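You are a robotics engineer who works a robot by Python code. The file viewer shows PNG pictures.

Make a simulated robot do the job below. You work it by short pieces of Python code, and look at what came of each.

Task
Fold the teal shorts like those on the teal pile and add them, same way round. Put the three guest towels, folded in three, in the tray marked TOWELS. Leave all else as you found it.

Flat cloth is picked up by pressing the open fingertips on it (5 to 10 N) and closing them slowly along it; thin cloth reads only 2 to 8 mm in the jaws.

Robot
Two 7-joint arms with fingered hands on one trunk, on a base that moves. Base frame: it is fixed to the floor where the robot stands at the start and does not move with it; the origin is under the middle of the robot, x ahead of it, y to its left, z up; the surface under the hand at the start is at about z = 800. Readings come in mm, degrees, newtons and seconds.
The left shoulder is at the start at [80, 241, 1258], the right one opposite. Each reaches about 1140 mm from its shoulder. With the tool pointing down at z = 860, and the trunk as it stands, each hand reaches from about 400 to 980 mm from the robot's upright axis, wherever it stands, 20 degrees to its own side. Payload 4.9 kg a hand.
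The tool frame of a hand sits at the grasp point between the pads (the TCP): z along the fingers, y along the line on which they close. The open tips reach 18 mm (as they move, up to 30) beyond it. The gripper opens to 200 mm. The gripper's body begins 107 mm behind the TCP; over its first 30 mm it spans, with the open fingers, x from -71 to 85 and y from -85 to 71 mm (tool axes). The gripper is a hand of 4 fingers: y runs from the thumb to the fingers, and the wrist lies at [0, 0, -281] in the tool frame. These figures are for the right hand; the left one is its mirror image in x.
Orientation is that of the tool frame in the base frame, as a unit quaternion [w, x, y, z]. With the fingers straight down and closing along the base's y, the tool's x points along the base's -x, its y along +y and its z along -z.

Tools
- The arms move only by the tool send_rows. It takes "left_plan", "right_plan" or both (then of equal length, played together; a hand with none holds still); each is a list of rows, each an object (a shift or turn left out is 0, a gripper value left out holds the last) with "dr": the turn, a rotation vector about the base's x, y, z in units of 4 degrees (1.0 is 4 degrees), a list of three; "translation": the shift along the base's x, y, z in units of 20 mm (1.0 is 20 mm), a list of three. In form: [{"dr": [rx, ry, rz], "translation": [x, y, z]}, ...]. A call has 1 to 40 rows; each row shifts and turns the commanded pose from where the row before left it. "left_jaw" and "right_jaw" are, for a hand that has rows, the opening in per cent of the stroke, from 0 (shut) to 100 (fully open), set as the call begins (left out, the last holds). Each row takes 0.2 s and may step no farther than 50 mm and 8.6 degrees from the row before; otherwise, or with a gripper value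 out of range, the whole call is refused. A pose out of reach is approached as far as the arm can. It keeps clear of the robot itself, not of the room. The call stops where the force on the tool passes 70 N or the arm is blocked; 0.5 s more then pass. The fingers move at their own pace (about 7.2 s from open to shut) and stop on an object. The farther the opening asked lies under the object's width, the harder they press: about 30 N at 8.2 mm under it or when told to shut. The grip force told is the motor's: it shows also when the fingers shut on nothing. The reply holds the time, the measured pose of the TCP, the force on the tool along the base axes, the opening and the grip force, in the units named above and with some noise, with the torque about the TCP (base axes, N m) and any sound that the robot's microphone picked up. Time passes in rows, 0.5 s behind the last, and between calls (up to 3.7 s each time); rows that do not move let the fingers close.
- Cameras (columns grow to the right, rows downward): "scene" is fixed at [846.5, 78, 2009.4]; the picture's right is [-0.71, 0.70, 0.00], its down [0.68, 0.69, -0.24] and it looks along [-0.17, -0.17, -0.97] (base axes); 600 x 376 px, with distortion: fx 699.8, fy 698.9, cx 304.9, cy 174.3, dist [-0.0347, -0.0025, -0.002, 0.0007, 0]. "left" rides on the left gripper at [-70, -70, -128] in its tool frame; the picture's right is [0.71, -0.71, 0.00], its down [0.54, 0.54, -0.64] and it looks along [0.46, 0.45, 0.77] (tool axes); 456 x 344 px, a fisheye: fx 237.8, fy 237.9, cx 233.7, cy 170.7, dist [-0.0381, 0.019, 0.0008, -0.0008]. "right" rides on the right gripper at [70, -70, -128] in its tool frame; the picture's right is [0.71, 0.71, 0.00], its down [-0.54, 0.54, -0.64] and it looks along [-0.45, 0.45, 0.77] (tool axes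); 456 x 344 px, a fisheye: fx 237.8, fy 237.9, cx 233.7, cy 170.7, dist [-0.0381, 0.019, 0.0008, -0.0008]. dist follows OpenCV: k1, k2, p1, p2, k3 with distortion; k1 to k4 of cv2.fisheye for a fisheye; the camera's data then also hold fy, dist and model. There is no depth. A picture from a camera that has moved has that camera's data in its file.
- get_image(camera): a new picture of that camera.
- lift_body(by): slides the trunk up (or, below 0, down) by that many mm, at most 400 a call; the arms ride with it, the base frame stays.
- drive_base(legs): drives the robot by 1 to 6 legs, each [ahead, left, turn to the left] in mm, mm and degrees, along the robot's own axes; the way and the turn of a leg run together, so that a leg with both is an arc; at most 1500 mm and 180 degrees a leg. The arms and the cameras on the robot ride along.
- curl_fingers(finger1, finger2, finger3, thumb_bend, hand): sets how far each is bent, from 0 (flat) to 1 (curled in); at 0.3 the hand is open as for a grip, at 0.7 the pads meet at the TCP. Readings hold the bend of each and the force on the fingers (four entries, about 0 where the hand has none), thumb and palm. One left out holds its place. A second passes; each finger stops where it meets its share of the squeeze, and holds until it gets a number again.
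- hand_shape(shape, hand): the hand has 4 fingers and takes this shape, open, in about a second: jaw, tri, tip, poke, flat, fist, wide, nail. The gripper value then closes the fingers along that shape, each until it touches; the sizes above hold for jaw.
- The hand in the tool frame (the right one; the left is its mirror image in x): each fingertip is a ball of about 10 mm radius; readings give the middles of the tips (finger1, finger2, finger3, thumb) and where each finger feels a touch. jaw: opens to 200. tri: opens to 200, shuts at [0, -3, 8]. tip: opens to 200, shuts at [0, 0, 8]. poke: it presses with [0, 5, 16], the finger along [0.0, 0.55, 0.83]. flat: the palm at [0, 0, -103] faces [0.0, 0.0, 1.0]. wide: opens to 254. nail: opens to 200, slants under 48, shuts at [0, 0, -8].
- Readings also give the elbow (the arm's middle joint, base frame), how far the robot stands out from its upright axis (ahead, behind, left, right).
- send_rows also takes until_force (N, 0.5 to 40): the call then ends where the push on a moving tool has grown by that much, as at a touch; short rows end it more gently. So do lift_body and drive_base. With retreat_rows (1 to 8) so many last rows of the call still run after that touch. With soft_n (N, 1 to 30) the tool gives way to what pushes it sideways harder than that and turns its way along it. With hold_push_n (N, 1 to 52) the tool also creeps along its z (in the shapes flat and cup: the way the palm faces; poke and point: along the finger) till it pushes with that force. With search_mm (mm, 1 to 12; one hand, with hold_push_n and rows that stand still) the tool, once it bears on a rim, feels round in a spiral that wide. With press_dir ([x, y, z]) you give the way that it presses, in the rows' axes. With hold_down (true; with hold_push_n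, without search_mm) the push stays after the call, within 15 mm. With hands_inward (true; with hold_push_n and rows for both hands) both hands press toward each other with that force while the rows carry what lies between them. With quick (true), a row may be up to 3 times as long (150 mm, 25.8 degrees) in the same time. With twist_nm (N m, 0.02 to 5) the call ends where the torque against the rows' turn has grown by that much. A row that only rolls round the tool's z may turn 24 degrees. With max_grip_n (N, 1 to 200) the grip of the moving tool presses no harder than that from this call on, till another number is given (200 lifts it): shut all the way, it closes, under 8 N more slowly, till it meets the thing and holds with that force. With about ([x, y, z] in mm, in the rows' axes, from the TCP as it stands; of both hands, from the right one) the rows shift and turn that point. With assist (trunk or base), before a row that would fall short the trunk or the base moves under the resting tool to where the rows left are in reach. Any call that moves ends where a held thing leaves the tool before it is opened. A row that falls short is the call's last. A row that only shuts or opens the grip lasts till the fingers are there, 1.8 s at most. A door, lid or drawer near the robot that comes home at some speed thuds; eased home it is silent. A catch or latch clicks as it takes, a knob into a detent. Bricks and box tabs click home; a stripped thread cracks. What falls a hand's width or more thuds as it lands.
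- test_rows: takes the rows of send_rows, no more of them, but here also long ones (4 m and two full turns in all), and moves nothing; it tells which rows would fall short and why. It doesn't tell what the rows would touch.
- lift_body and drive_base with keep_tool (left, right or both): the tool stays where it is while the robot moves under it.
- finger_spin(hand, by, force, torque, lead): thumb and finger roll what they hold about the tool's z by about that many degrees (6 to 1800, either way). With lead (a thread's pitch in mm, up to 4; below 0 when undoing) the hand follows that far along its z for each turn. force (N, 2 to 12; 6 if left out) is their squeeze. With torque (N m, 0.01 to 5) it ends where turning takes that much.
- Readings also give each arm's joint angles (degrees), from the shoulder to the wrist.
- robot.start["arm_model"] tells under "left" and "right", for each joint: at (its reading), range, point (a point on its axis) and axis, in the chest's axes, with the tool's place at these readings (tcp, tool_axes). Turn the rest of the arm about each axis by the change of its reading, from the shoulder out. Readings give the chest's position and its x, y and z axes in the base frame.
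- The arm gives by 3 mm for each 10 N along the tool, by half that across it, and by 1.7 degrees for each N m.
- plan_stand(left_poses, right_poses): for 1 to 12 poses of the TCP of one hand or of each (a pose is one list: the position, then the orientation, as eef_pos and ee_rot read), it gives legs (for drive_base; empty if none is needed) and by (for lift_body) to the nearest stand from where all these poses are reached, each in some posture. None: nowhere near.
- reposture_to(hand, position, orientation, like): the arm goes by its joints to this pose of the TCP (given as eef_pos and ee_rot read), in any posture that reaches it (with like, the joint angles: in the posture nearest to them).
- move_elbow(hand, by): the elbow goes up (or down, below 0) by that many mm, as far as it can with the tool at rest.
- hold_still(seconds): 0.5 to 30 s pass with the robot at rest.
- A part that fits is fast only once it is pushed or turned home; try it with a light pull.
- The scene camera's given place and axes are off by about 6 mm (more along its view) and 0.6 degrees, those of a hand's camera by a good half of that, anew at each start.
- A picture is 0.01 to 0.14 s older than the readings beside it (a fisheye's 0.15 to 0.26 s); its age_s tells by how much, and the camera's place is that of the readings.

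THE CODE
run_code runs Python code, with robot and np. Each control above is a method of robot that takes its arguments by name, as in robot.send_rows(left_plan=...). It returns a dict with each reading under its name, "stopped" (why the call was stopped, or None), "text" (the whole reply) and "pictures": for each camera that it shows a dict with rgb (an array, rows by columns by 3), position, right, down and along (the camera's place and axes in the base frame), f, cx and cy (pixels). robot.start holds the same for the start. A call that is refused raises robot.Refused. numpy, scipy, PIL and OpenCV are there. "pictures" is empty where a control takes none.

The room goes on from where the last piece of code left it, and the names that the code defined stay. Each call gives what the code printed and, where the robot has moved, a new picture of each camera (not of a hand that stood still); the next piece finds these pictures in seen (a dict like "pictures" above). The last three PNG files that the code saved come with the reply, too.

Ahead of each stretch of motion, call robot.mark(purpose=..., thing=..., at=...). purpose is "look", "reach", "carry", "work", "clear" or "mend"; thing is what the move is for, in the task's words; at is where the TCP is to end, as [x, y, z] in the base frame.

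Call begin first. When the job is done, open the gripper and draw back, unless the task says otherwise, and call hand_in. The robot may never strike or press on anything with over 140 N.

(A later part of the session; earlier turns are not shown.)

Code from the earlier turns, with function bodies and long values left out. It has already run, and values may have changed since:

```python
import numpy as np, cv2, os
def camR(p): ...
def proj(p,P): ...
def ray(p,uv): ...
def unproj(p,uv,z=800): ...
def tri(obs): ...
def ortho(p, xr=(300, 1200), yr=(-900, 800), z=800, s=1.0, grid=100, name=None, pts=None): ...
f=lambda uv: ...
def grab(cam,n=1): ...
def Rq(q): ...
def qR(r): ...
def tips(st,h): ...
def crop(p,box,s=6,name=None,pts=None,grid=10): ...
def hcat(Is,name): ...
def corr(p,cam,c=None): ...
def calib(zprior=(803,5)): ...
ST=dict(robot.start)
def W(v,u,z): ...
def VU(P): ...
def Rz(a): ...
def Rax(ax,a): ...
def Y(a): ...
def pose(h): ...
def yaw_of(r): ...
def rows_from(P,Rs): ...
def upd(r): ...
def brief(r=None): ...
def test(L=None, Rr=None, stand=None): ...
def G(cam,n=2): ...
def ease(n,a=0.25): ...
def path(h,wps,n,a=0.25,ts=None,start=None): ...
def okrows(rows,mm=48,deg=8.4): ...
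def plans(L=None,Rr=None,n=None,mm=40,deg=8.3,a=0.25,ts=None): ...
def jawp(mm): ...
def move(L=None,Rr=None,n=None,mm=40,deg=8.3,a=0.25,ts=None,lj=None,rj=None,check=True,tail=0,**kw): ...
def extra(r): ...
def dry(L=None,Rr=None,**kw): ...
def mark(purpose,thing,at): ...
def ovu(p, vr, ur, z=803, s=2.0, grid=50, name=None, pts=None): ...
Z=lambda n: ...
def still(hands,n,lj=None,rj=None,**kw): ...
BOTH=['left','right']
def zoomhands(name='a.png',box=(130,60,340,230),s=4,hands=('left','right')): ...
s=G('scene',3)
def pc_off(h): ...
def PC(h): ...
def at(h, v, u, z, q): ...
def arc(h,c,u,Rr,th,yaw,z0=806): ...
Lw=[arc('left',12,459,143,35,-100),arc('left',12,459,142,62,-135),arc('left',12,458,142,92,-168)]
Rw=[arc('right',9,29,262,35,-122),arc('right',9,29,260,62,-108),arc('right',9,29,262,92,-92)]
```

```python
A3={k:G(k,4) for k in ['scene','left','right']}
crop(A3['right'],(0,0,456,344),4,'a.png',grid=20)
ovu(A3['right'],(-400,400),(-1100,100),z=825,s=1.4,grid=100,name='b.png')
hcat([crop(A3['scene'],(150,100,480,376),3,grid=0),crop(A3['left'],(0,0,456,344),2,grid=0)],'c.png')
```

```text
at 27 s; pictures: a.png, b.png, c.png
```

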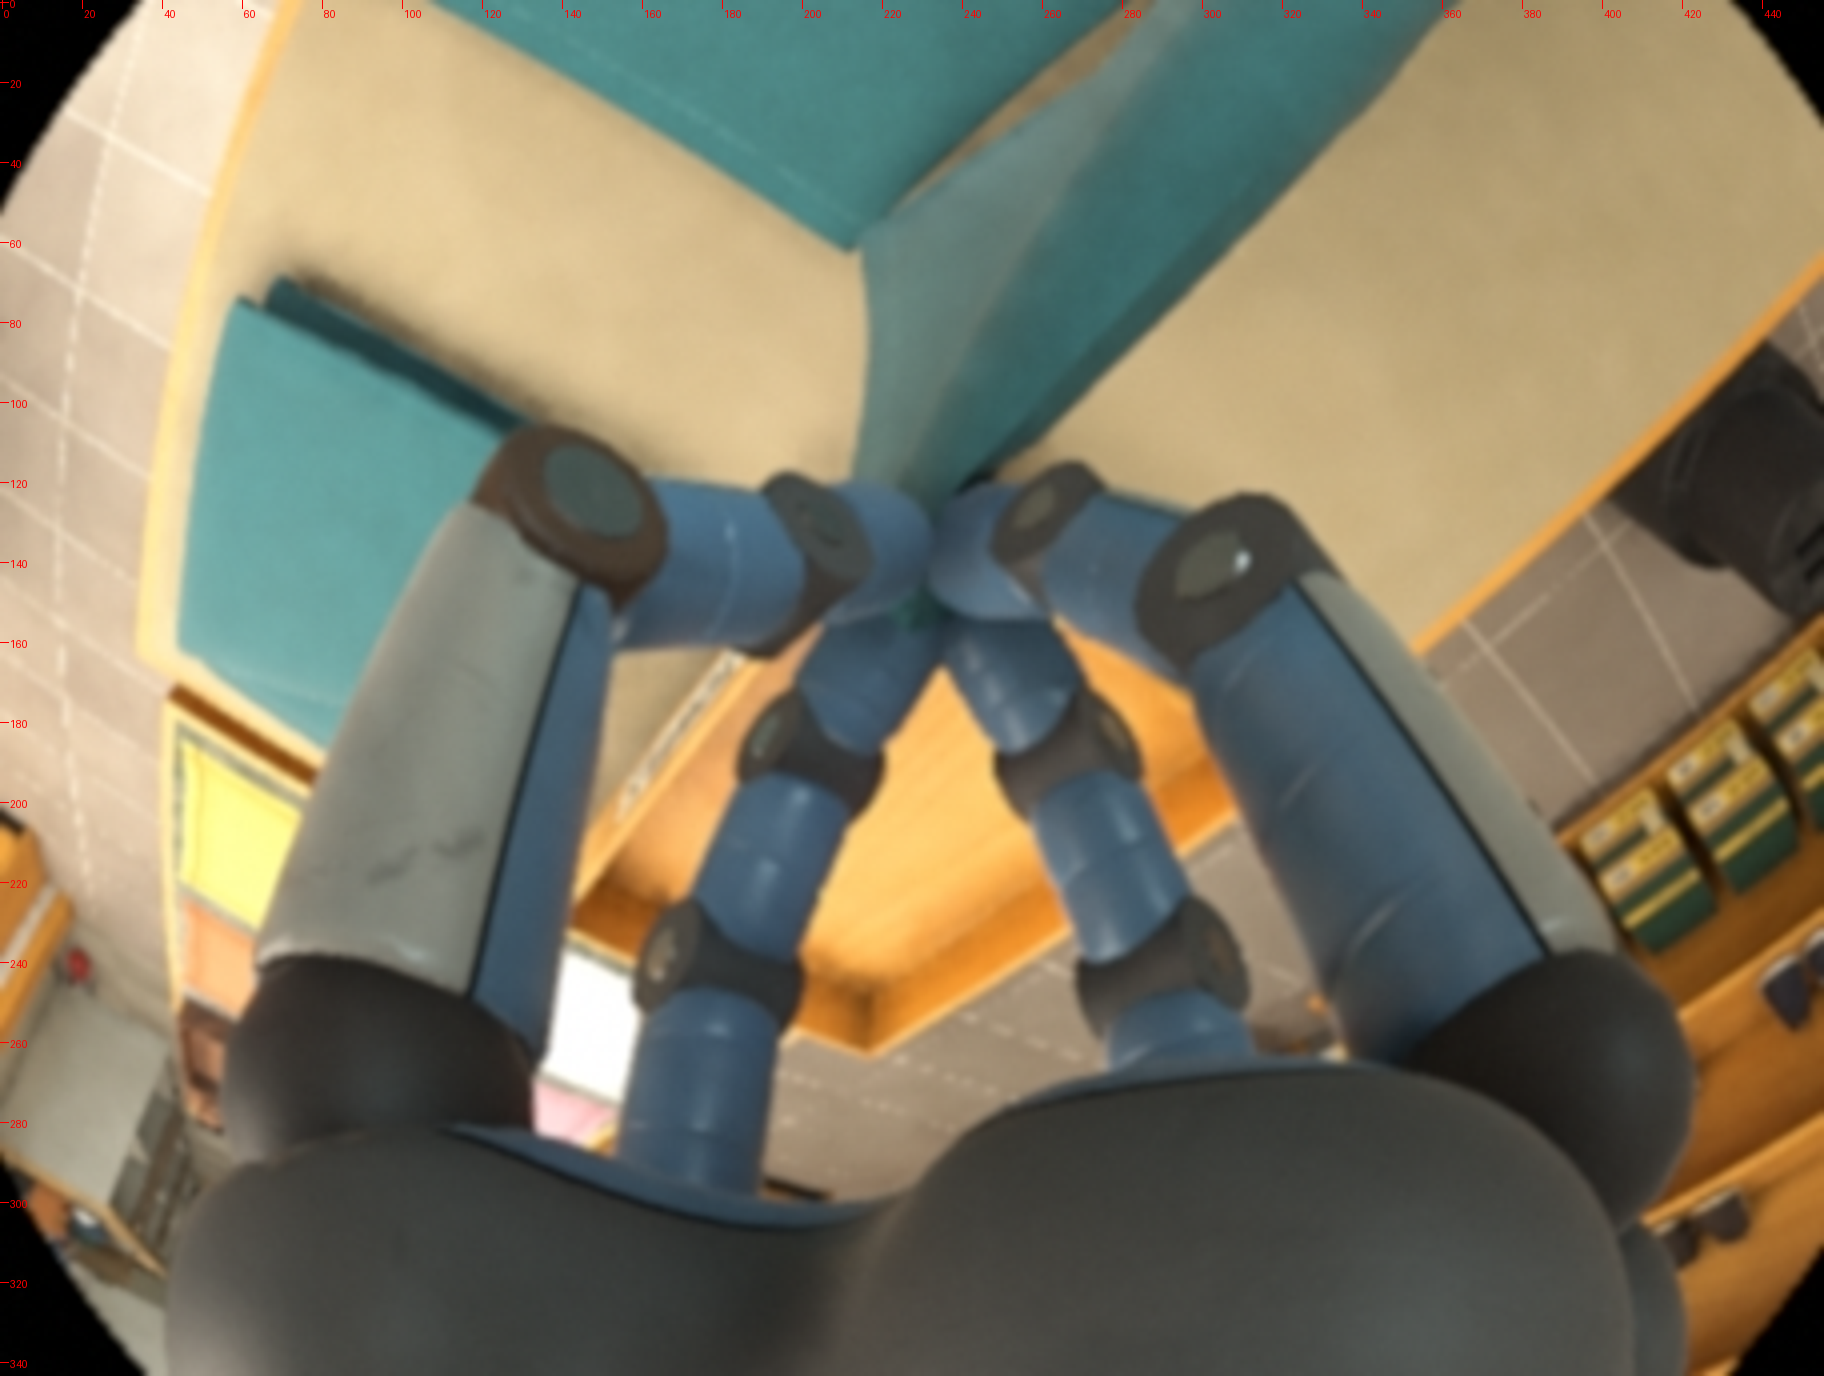

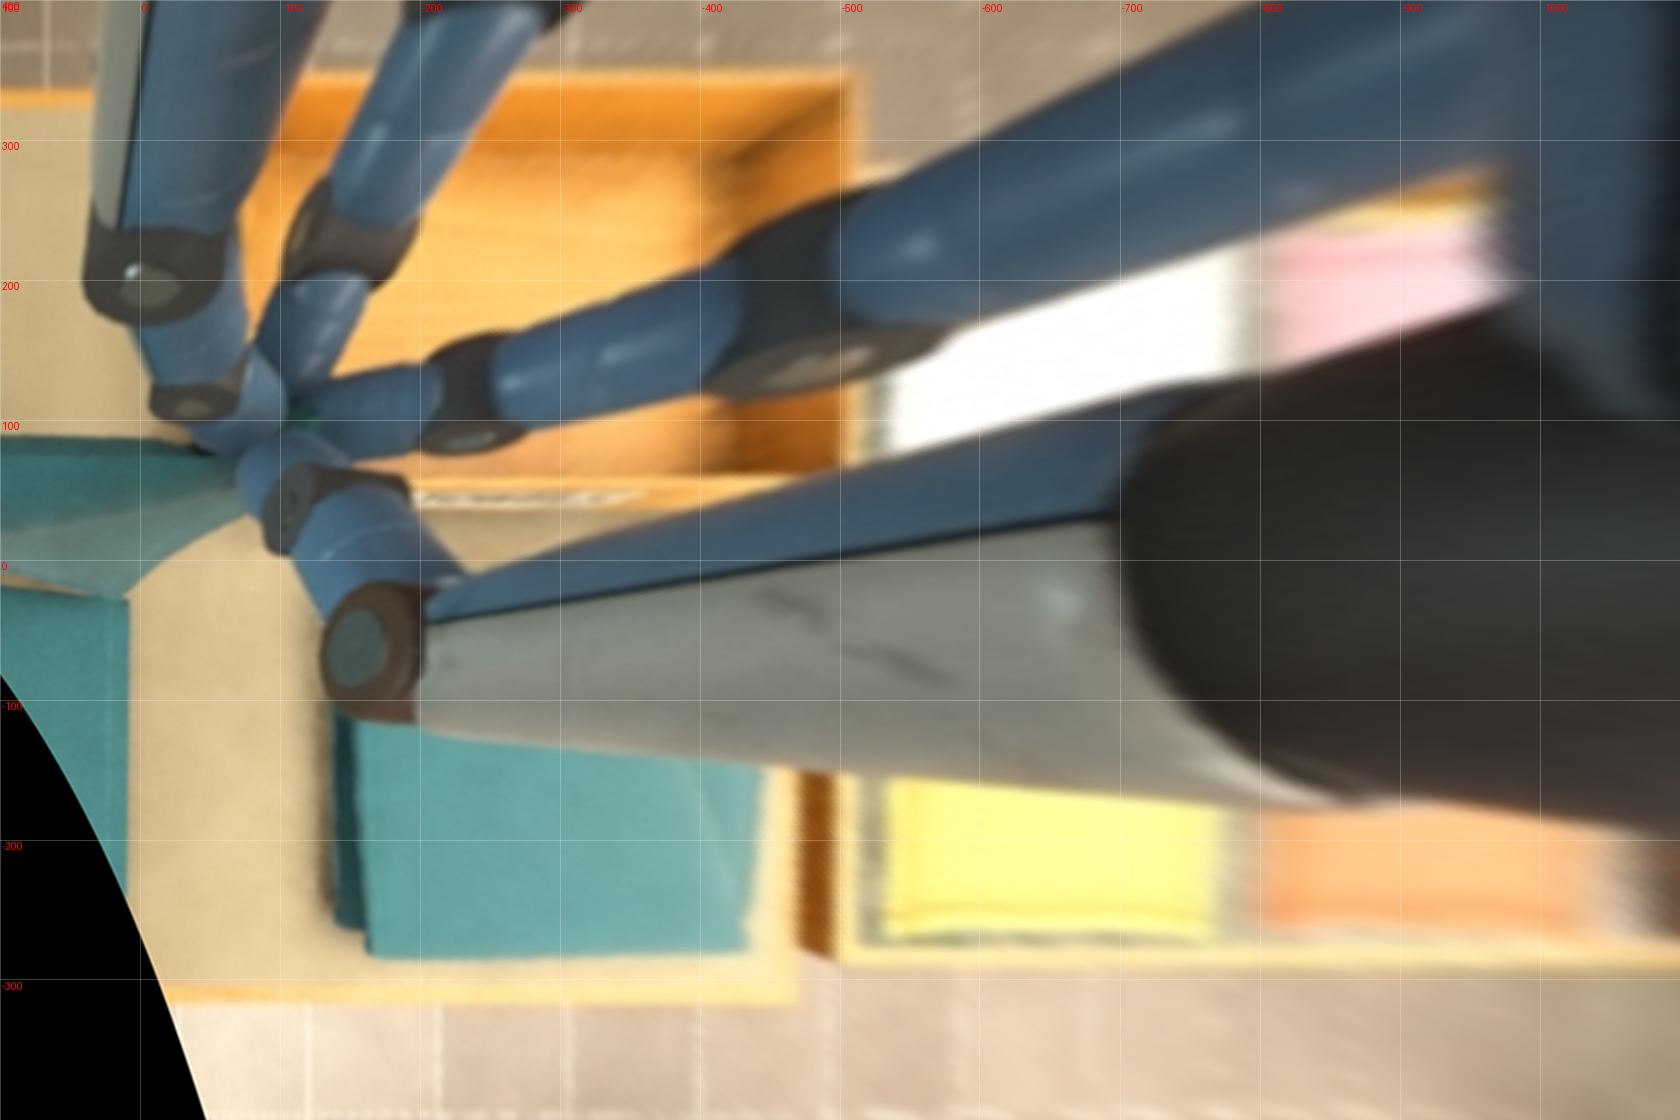

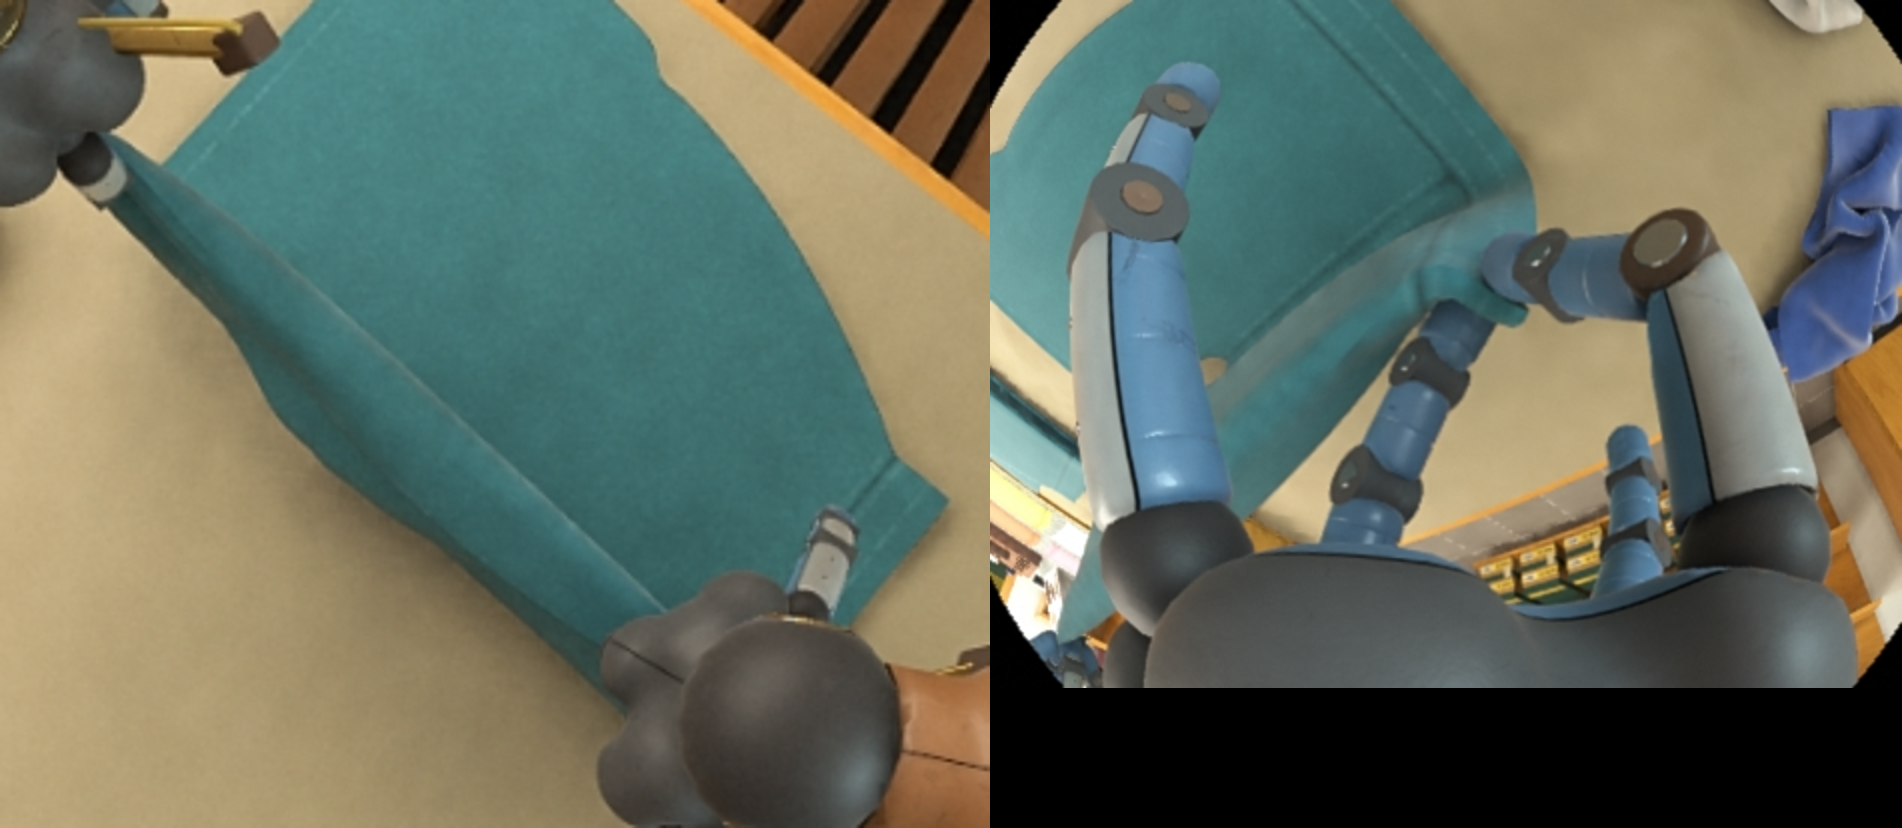

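```python
r=upd(robot.lift_body(by=100,keep_tool='both')); brief(); extra(r)
Lw=[arc('left',12,458,143,120,-172),arc('left',12,457,146,148,-172),at('left',-133,457,836,Y(-172))]
Rw=[arc('right',9,29,260,120,-78),arc('right',9,29,260,148,-66),at('right',-258,29,834,Y(-58))]
r=move(Lw,Rw,n=16,ts=[0,.34,.68,1])
zoomhands()
s=G('scene',3)
ovu(s,(-360,160),(-80,560),z=808,s=2,name='b.png',pts=[VU(PC(h)) for h in BOTH])
```

```text
t=28.9 stopped=None base=[138.4, -38.6, 15.6] chest=[143.6, -42.0, 1360.4]
 left: p=[773.3 157.9 952.8] vu=[  8. 444.] yaw=-167.9 z=[-0. -0. -1.] F=[-0.5, -2.2, -0.9] open=16.3 grip=30.6 ff=[0.0, 0.1, 0.0, 0.1, 0.0, 0.0] J=[26.6, 79.6, -95.8, 97.0, 78.8, -85.5, -22.1]
 right: p=[ 806.8 -255.7 1074.3] vu=[ 4. 29.] yaw=-91.9 z=[-0. -0. -1.] F=[-0.5, 1.2, -0.7] open=18.1 grip=30.3 ff=[0.0, 0.0, 0.0, 0.0, 0.1, 0.0] J=[70.8, 85.9, -87.4, 116.7, 87.3, -94.2, 63.2]
rows 16
t=33.2 stopped=None base=[138.4, -38.5, 15.6] chest=[141.3, -42.2, 1358.1]
 left: p=[630.7 144.9 842. ] vu=[-135.  444.] yaw=-171.7 z=[-0. -0. -1.] F=[-2.4, -5.5, 0.5] open=16.3 grip=30.2 ff=[0.0, 0.1, 0.1, 0.1, 0.1, 0.0] J=[34.8, 72.0, -109.3, 114.5, 65.3, -80.8, -12.5]
 right: p=[ 548.  -275.8  842.4] vu=[-255.   32.] yaw=-58.2 z=[-0.    0.01 -1.  ] F=[1.4, 3.1, 0.6] open=18.1 grip=30.0 ff=[0.0, 0.0, 0.0, 0.1, 0.1, 0.1] J=[92.7, 74.3, -128.5, 142.7, 49.5, -81.0, 42.4]
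  > left joints allow a turn about the tool's z of: [170.0, -210.0]
  > right joints allow a turn about the tool's z of: [140.0, -240.0]
at 33 s; pictures: scene, right, left, a.png, b.png
```

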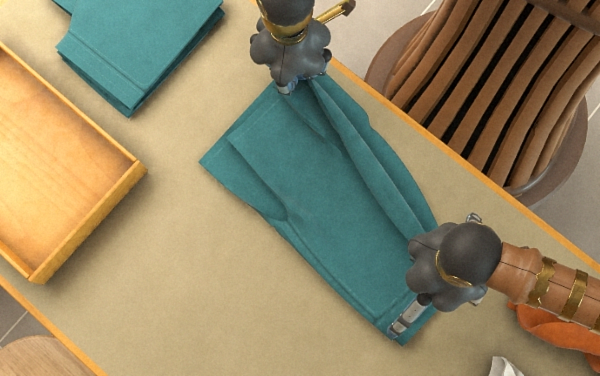

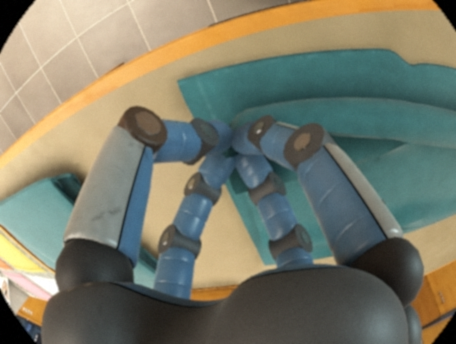

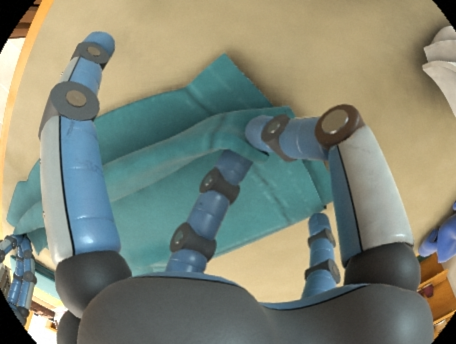

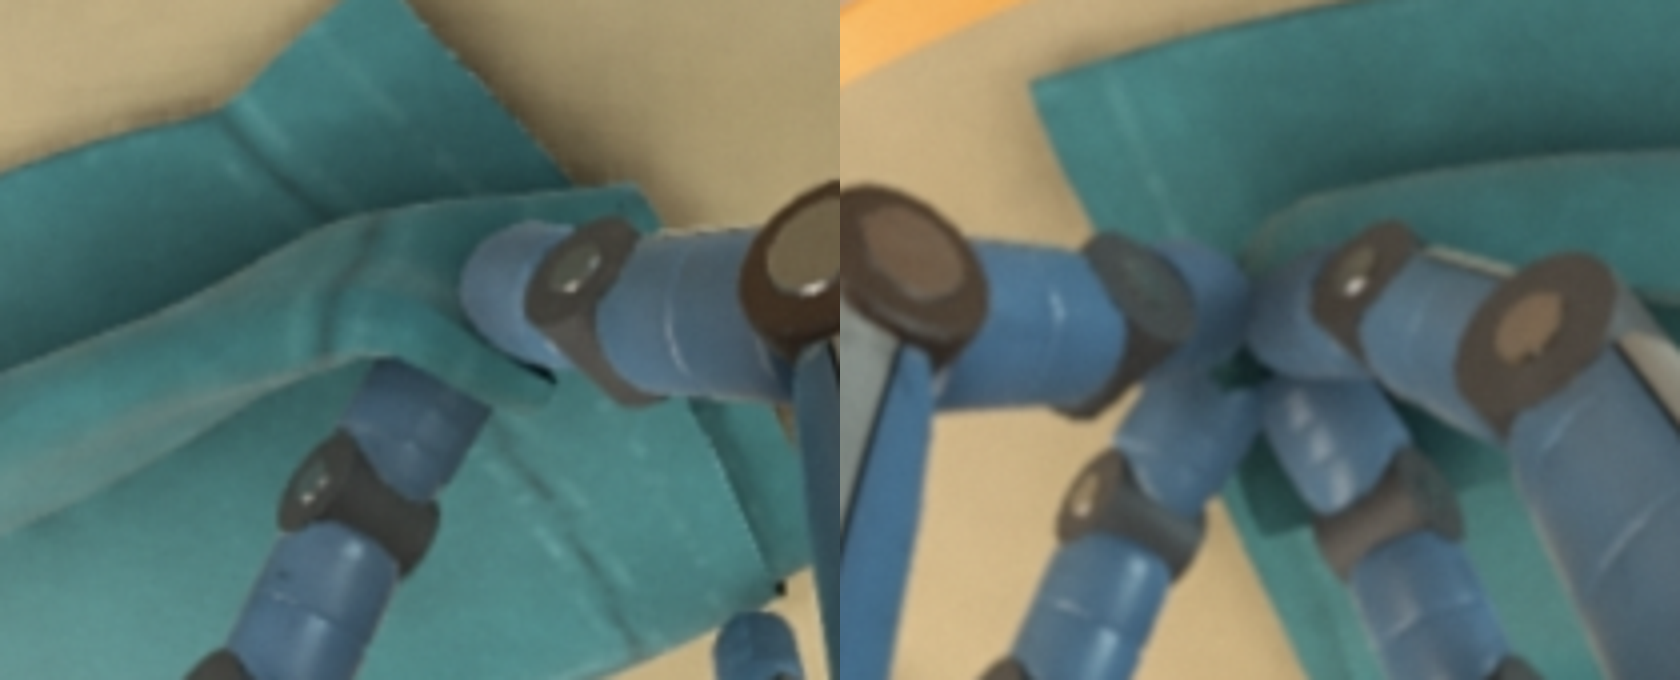

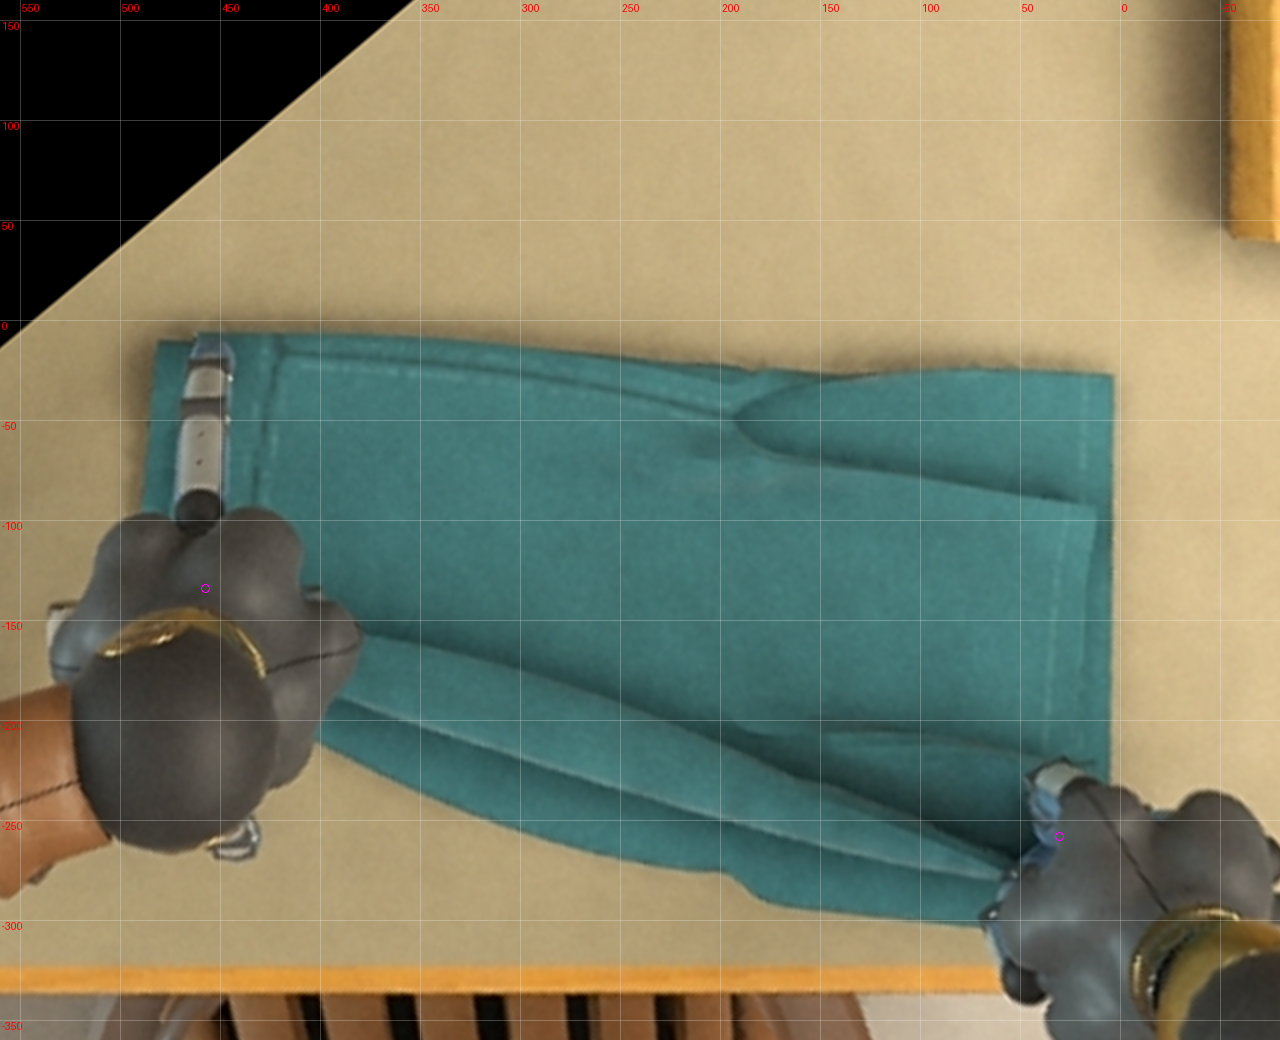

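```python
A4={k:G(k,4) for k in ['scene','left','right']}
hcat([ovu(A4['left'],(-260,40),(300,560),z=808,s=3,pts=[VU(PC('left'))]),ovu(A4['right'],(-350,0),(-30,280),z=808,s=3,pts=[VU(PC('right'))])],'a.png')
crop(A4['left'],(0,20,400,300),4,'b.png',grid=20)
crop(A4['right'],(130,30,456,300),5,'c.png',grid=20)
```

```text
at 33 s; pictures: a.png, b.png, c.png
```

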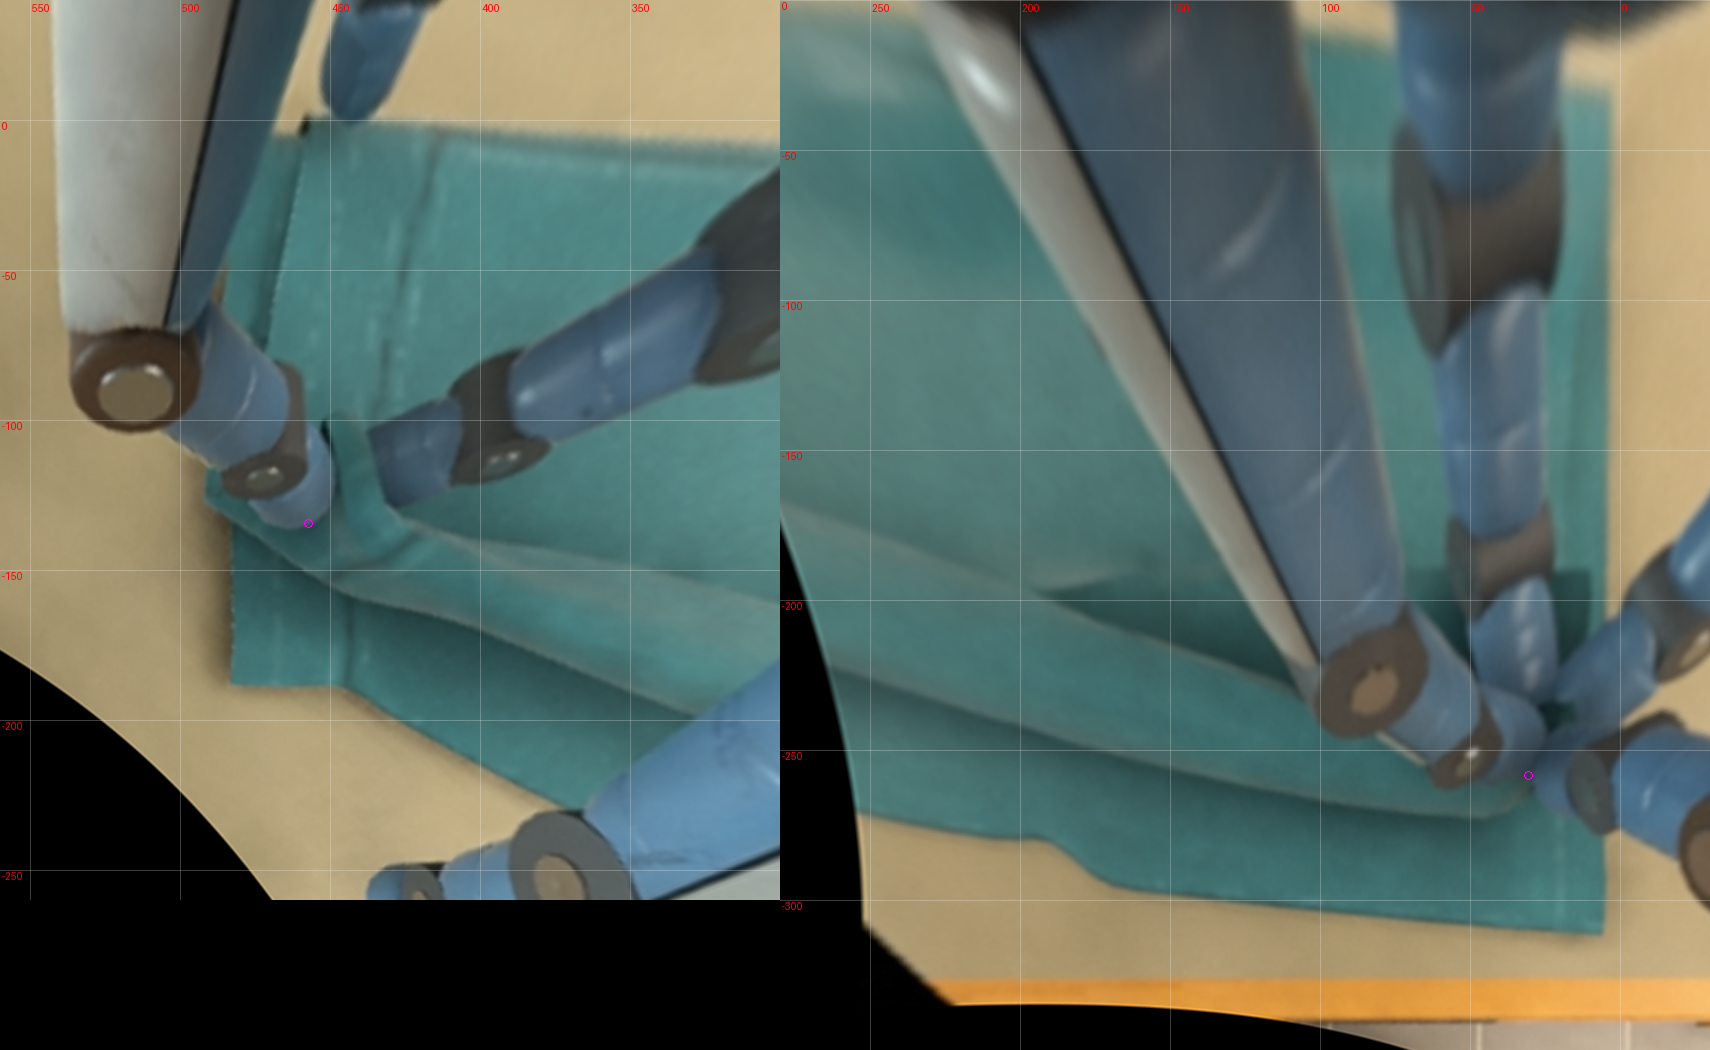

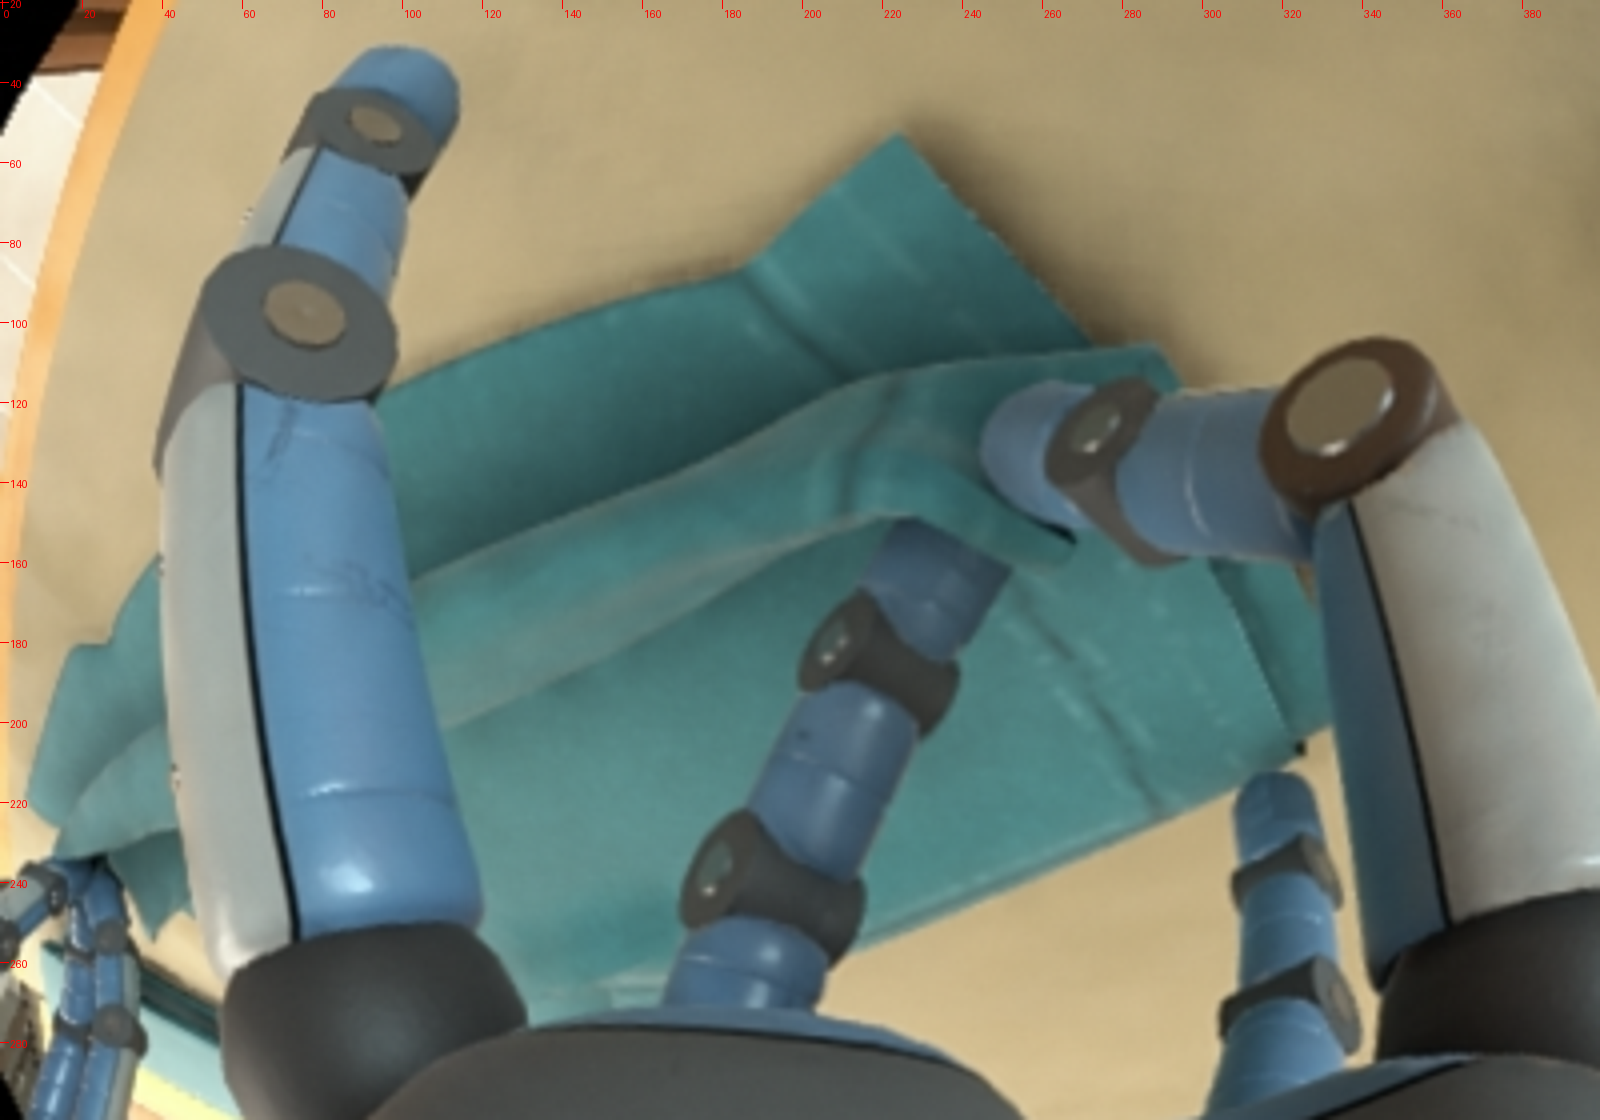

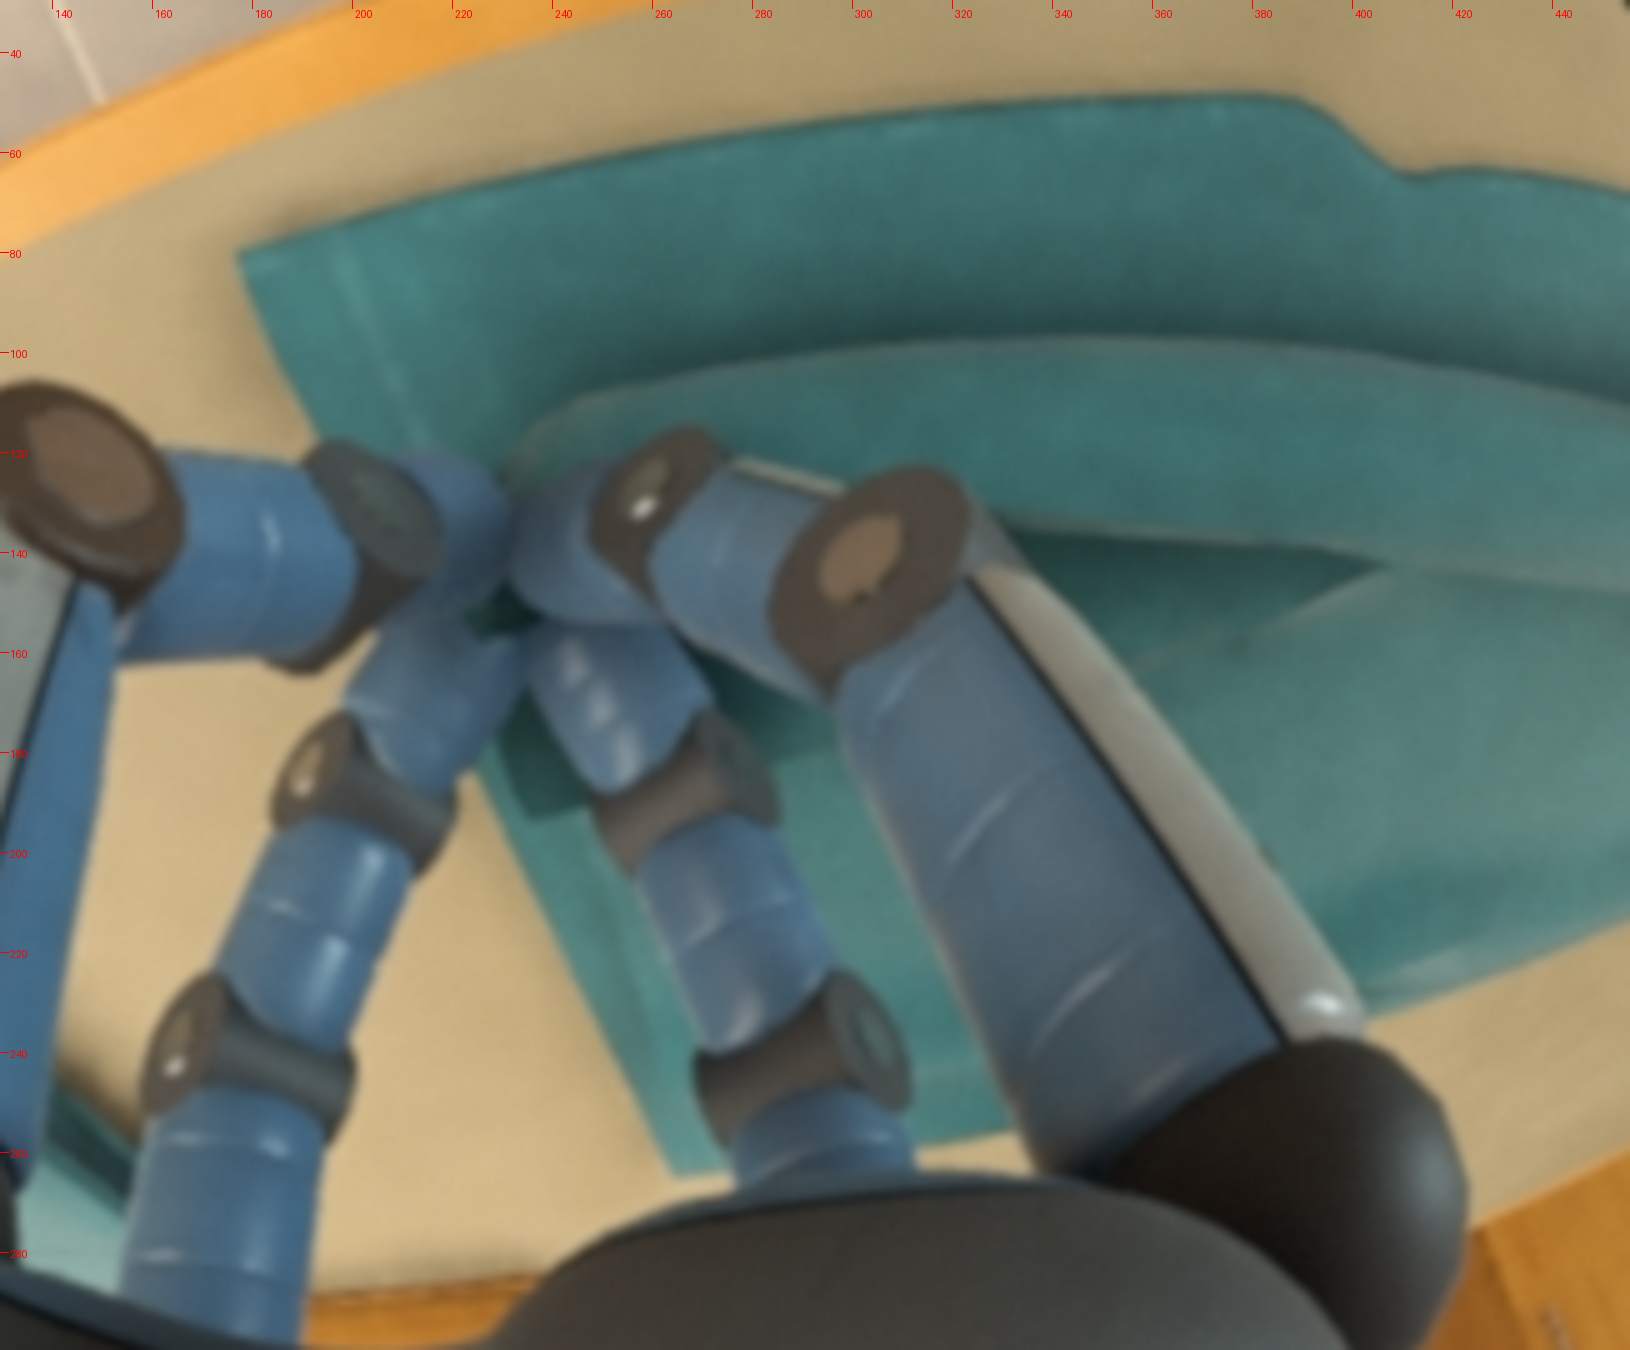

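```python
mark('mend','teal shorts',W(-256,29,844))
def pl(h,v,z,u,yaw): return at(h,v,u,806+z,Y(yaw))
Lw=[pl('left',-70,85,458,-172),pl('left',8,140,459,-168)]
Rw=[pl('right',-140,152,29,-72),pl('right',10,262,29,-88)]
r=move(Lw,Rw,n=13,ts=[0,.46,1])
B1={k:G(k,2) for k in ['scene','right']}
Lw=[pl('left',4,138,459,-168),pl('left',-10,132,459,-169),pl('left',-27,121,459,-170),pl('left',-42,107,459,-170)]
Rw=[pl('right',1,250,29,-87),pl('right',-28,237,29,-84),pl('right',-60,217,29,-80),pl('right',-88,193,29,-77)]
r=move(Lw,Rw,n=9,ts=[0,.13,.4,.7,1])
B2={k:G(k,2) for k in ['scene','right']}
hcat([crop(B1['right'],(100,0,400,200),3,grid=20),crop(B2['right'],(100,0,400,200),3,grid=20)],'a.png')
hcat([ovu(B2['scene'],(-360,160),(-80,560),z=808,s=1.5),ovu(B2['right'],(-360,160),(-80,300),z=808,s=1.5)],'b.png')
```

```text
rows 13
t=36.3 stopped=None base=[138.4, -38.5, 15.6] chest=[144.0, -41.9, 1358.7]
 left: p=[775.2 159.2 950.9] vu=[ 10. 445.] yaw=-168.3 z=[ 0. -0. -1.] F=[-1.6, -2.0, -0.4] open=16.3 grip=30.3 ff=[0.0, 0.1, 0.1, 0.0, 0.0, 0.1] J=[26.7, 79.4, -95.5, 96.8, 78.6, -85.6, -22.7]
 right: p=[ 816.5 -256.  1074.4] vu=[14. 28.] yaw=-87.6 z=[-0.01 -0.01 -1.  ] F=[-0.1, 2.8, -2.1] open=18.1 grip=29.1 ff=[0.0, 0.0, 0.0, 0.0, 0.0, 0.0] J=[69.7, 84.6, -86.1, 114.9, 86.7, -96.2, 57.9]
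  > left joints allow a turn about the tool's z of: [150.0, -210.0]
  > right joints allow a turn about the tool's z of: [110.0, -230.0]
rows 9
t=40.5 stopped=None base=[138.4, -38.6, 15.6] chest=[142.9, -42.0, 1359.0]
 left: p=[721.3 156.7 917.8] vu=[-44. 447.] yaw=-169.8 z=[ 0.  0. -1.] F=[3.5, -1.9, -1.0] open=16.3 grip=30.4 ff=[0.0, 0.1, 0.1, 0.0, 0.0, 0.1] J=[30.4, 77.0, -99.5, 105.0, 74.6, -84.3, -18.9]
 right: p=[ 717.8 -262.9 1005.6] vu=[-85.  30.] yaw=-77.7 z=[ 0.01  0.01 -1.  ] F=[0.4, 0.4, -0.2] open=18.1 grip=30.2 ff=[0.0, 0.0, 0.0, 0.0, 0.0, 0.1] J=[79.1, 79.7, -94.9, 130.3, 78.6, -92.4, 54.4]
  > left joints allow a turn about the tool's z of: [150.0, -210.0]
  > right joints allow a turn about the tool's z of: [120.0, -220.0]
at 42 s; pictures: scene, right, left, a.png, b.png
```

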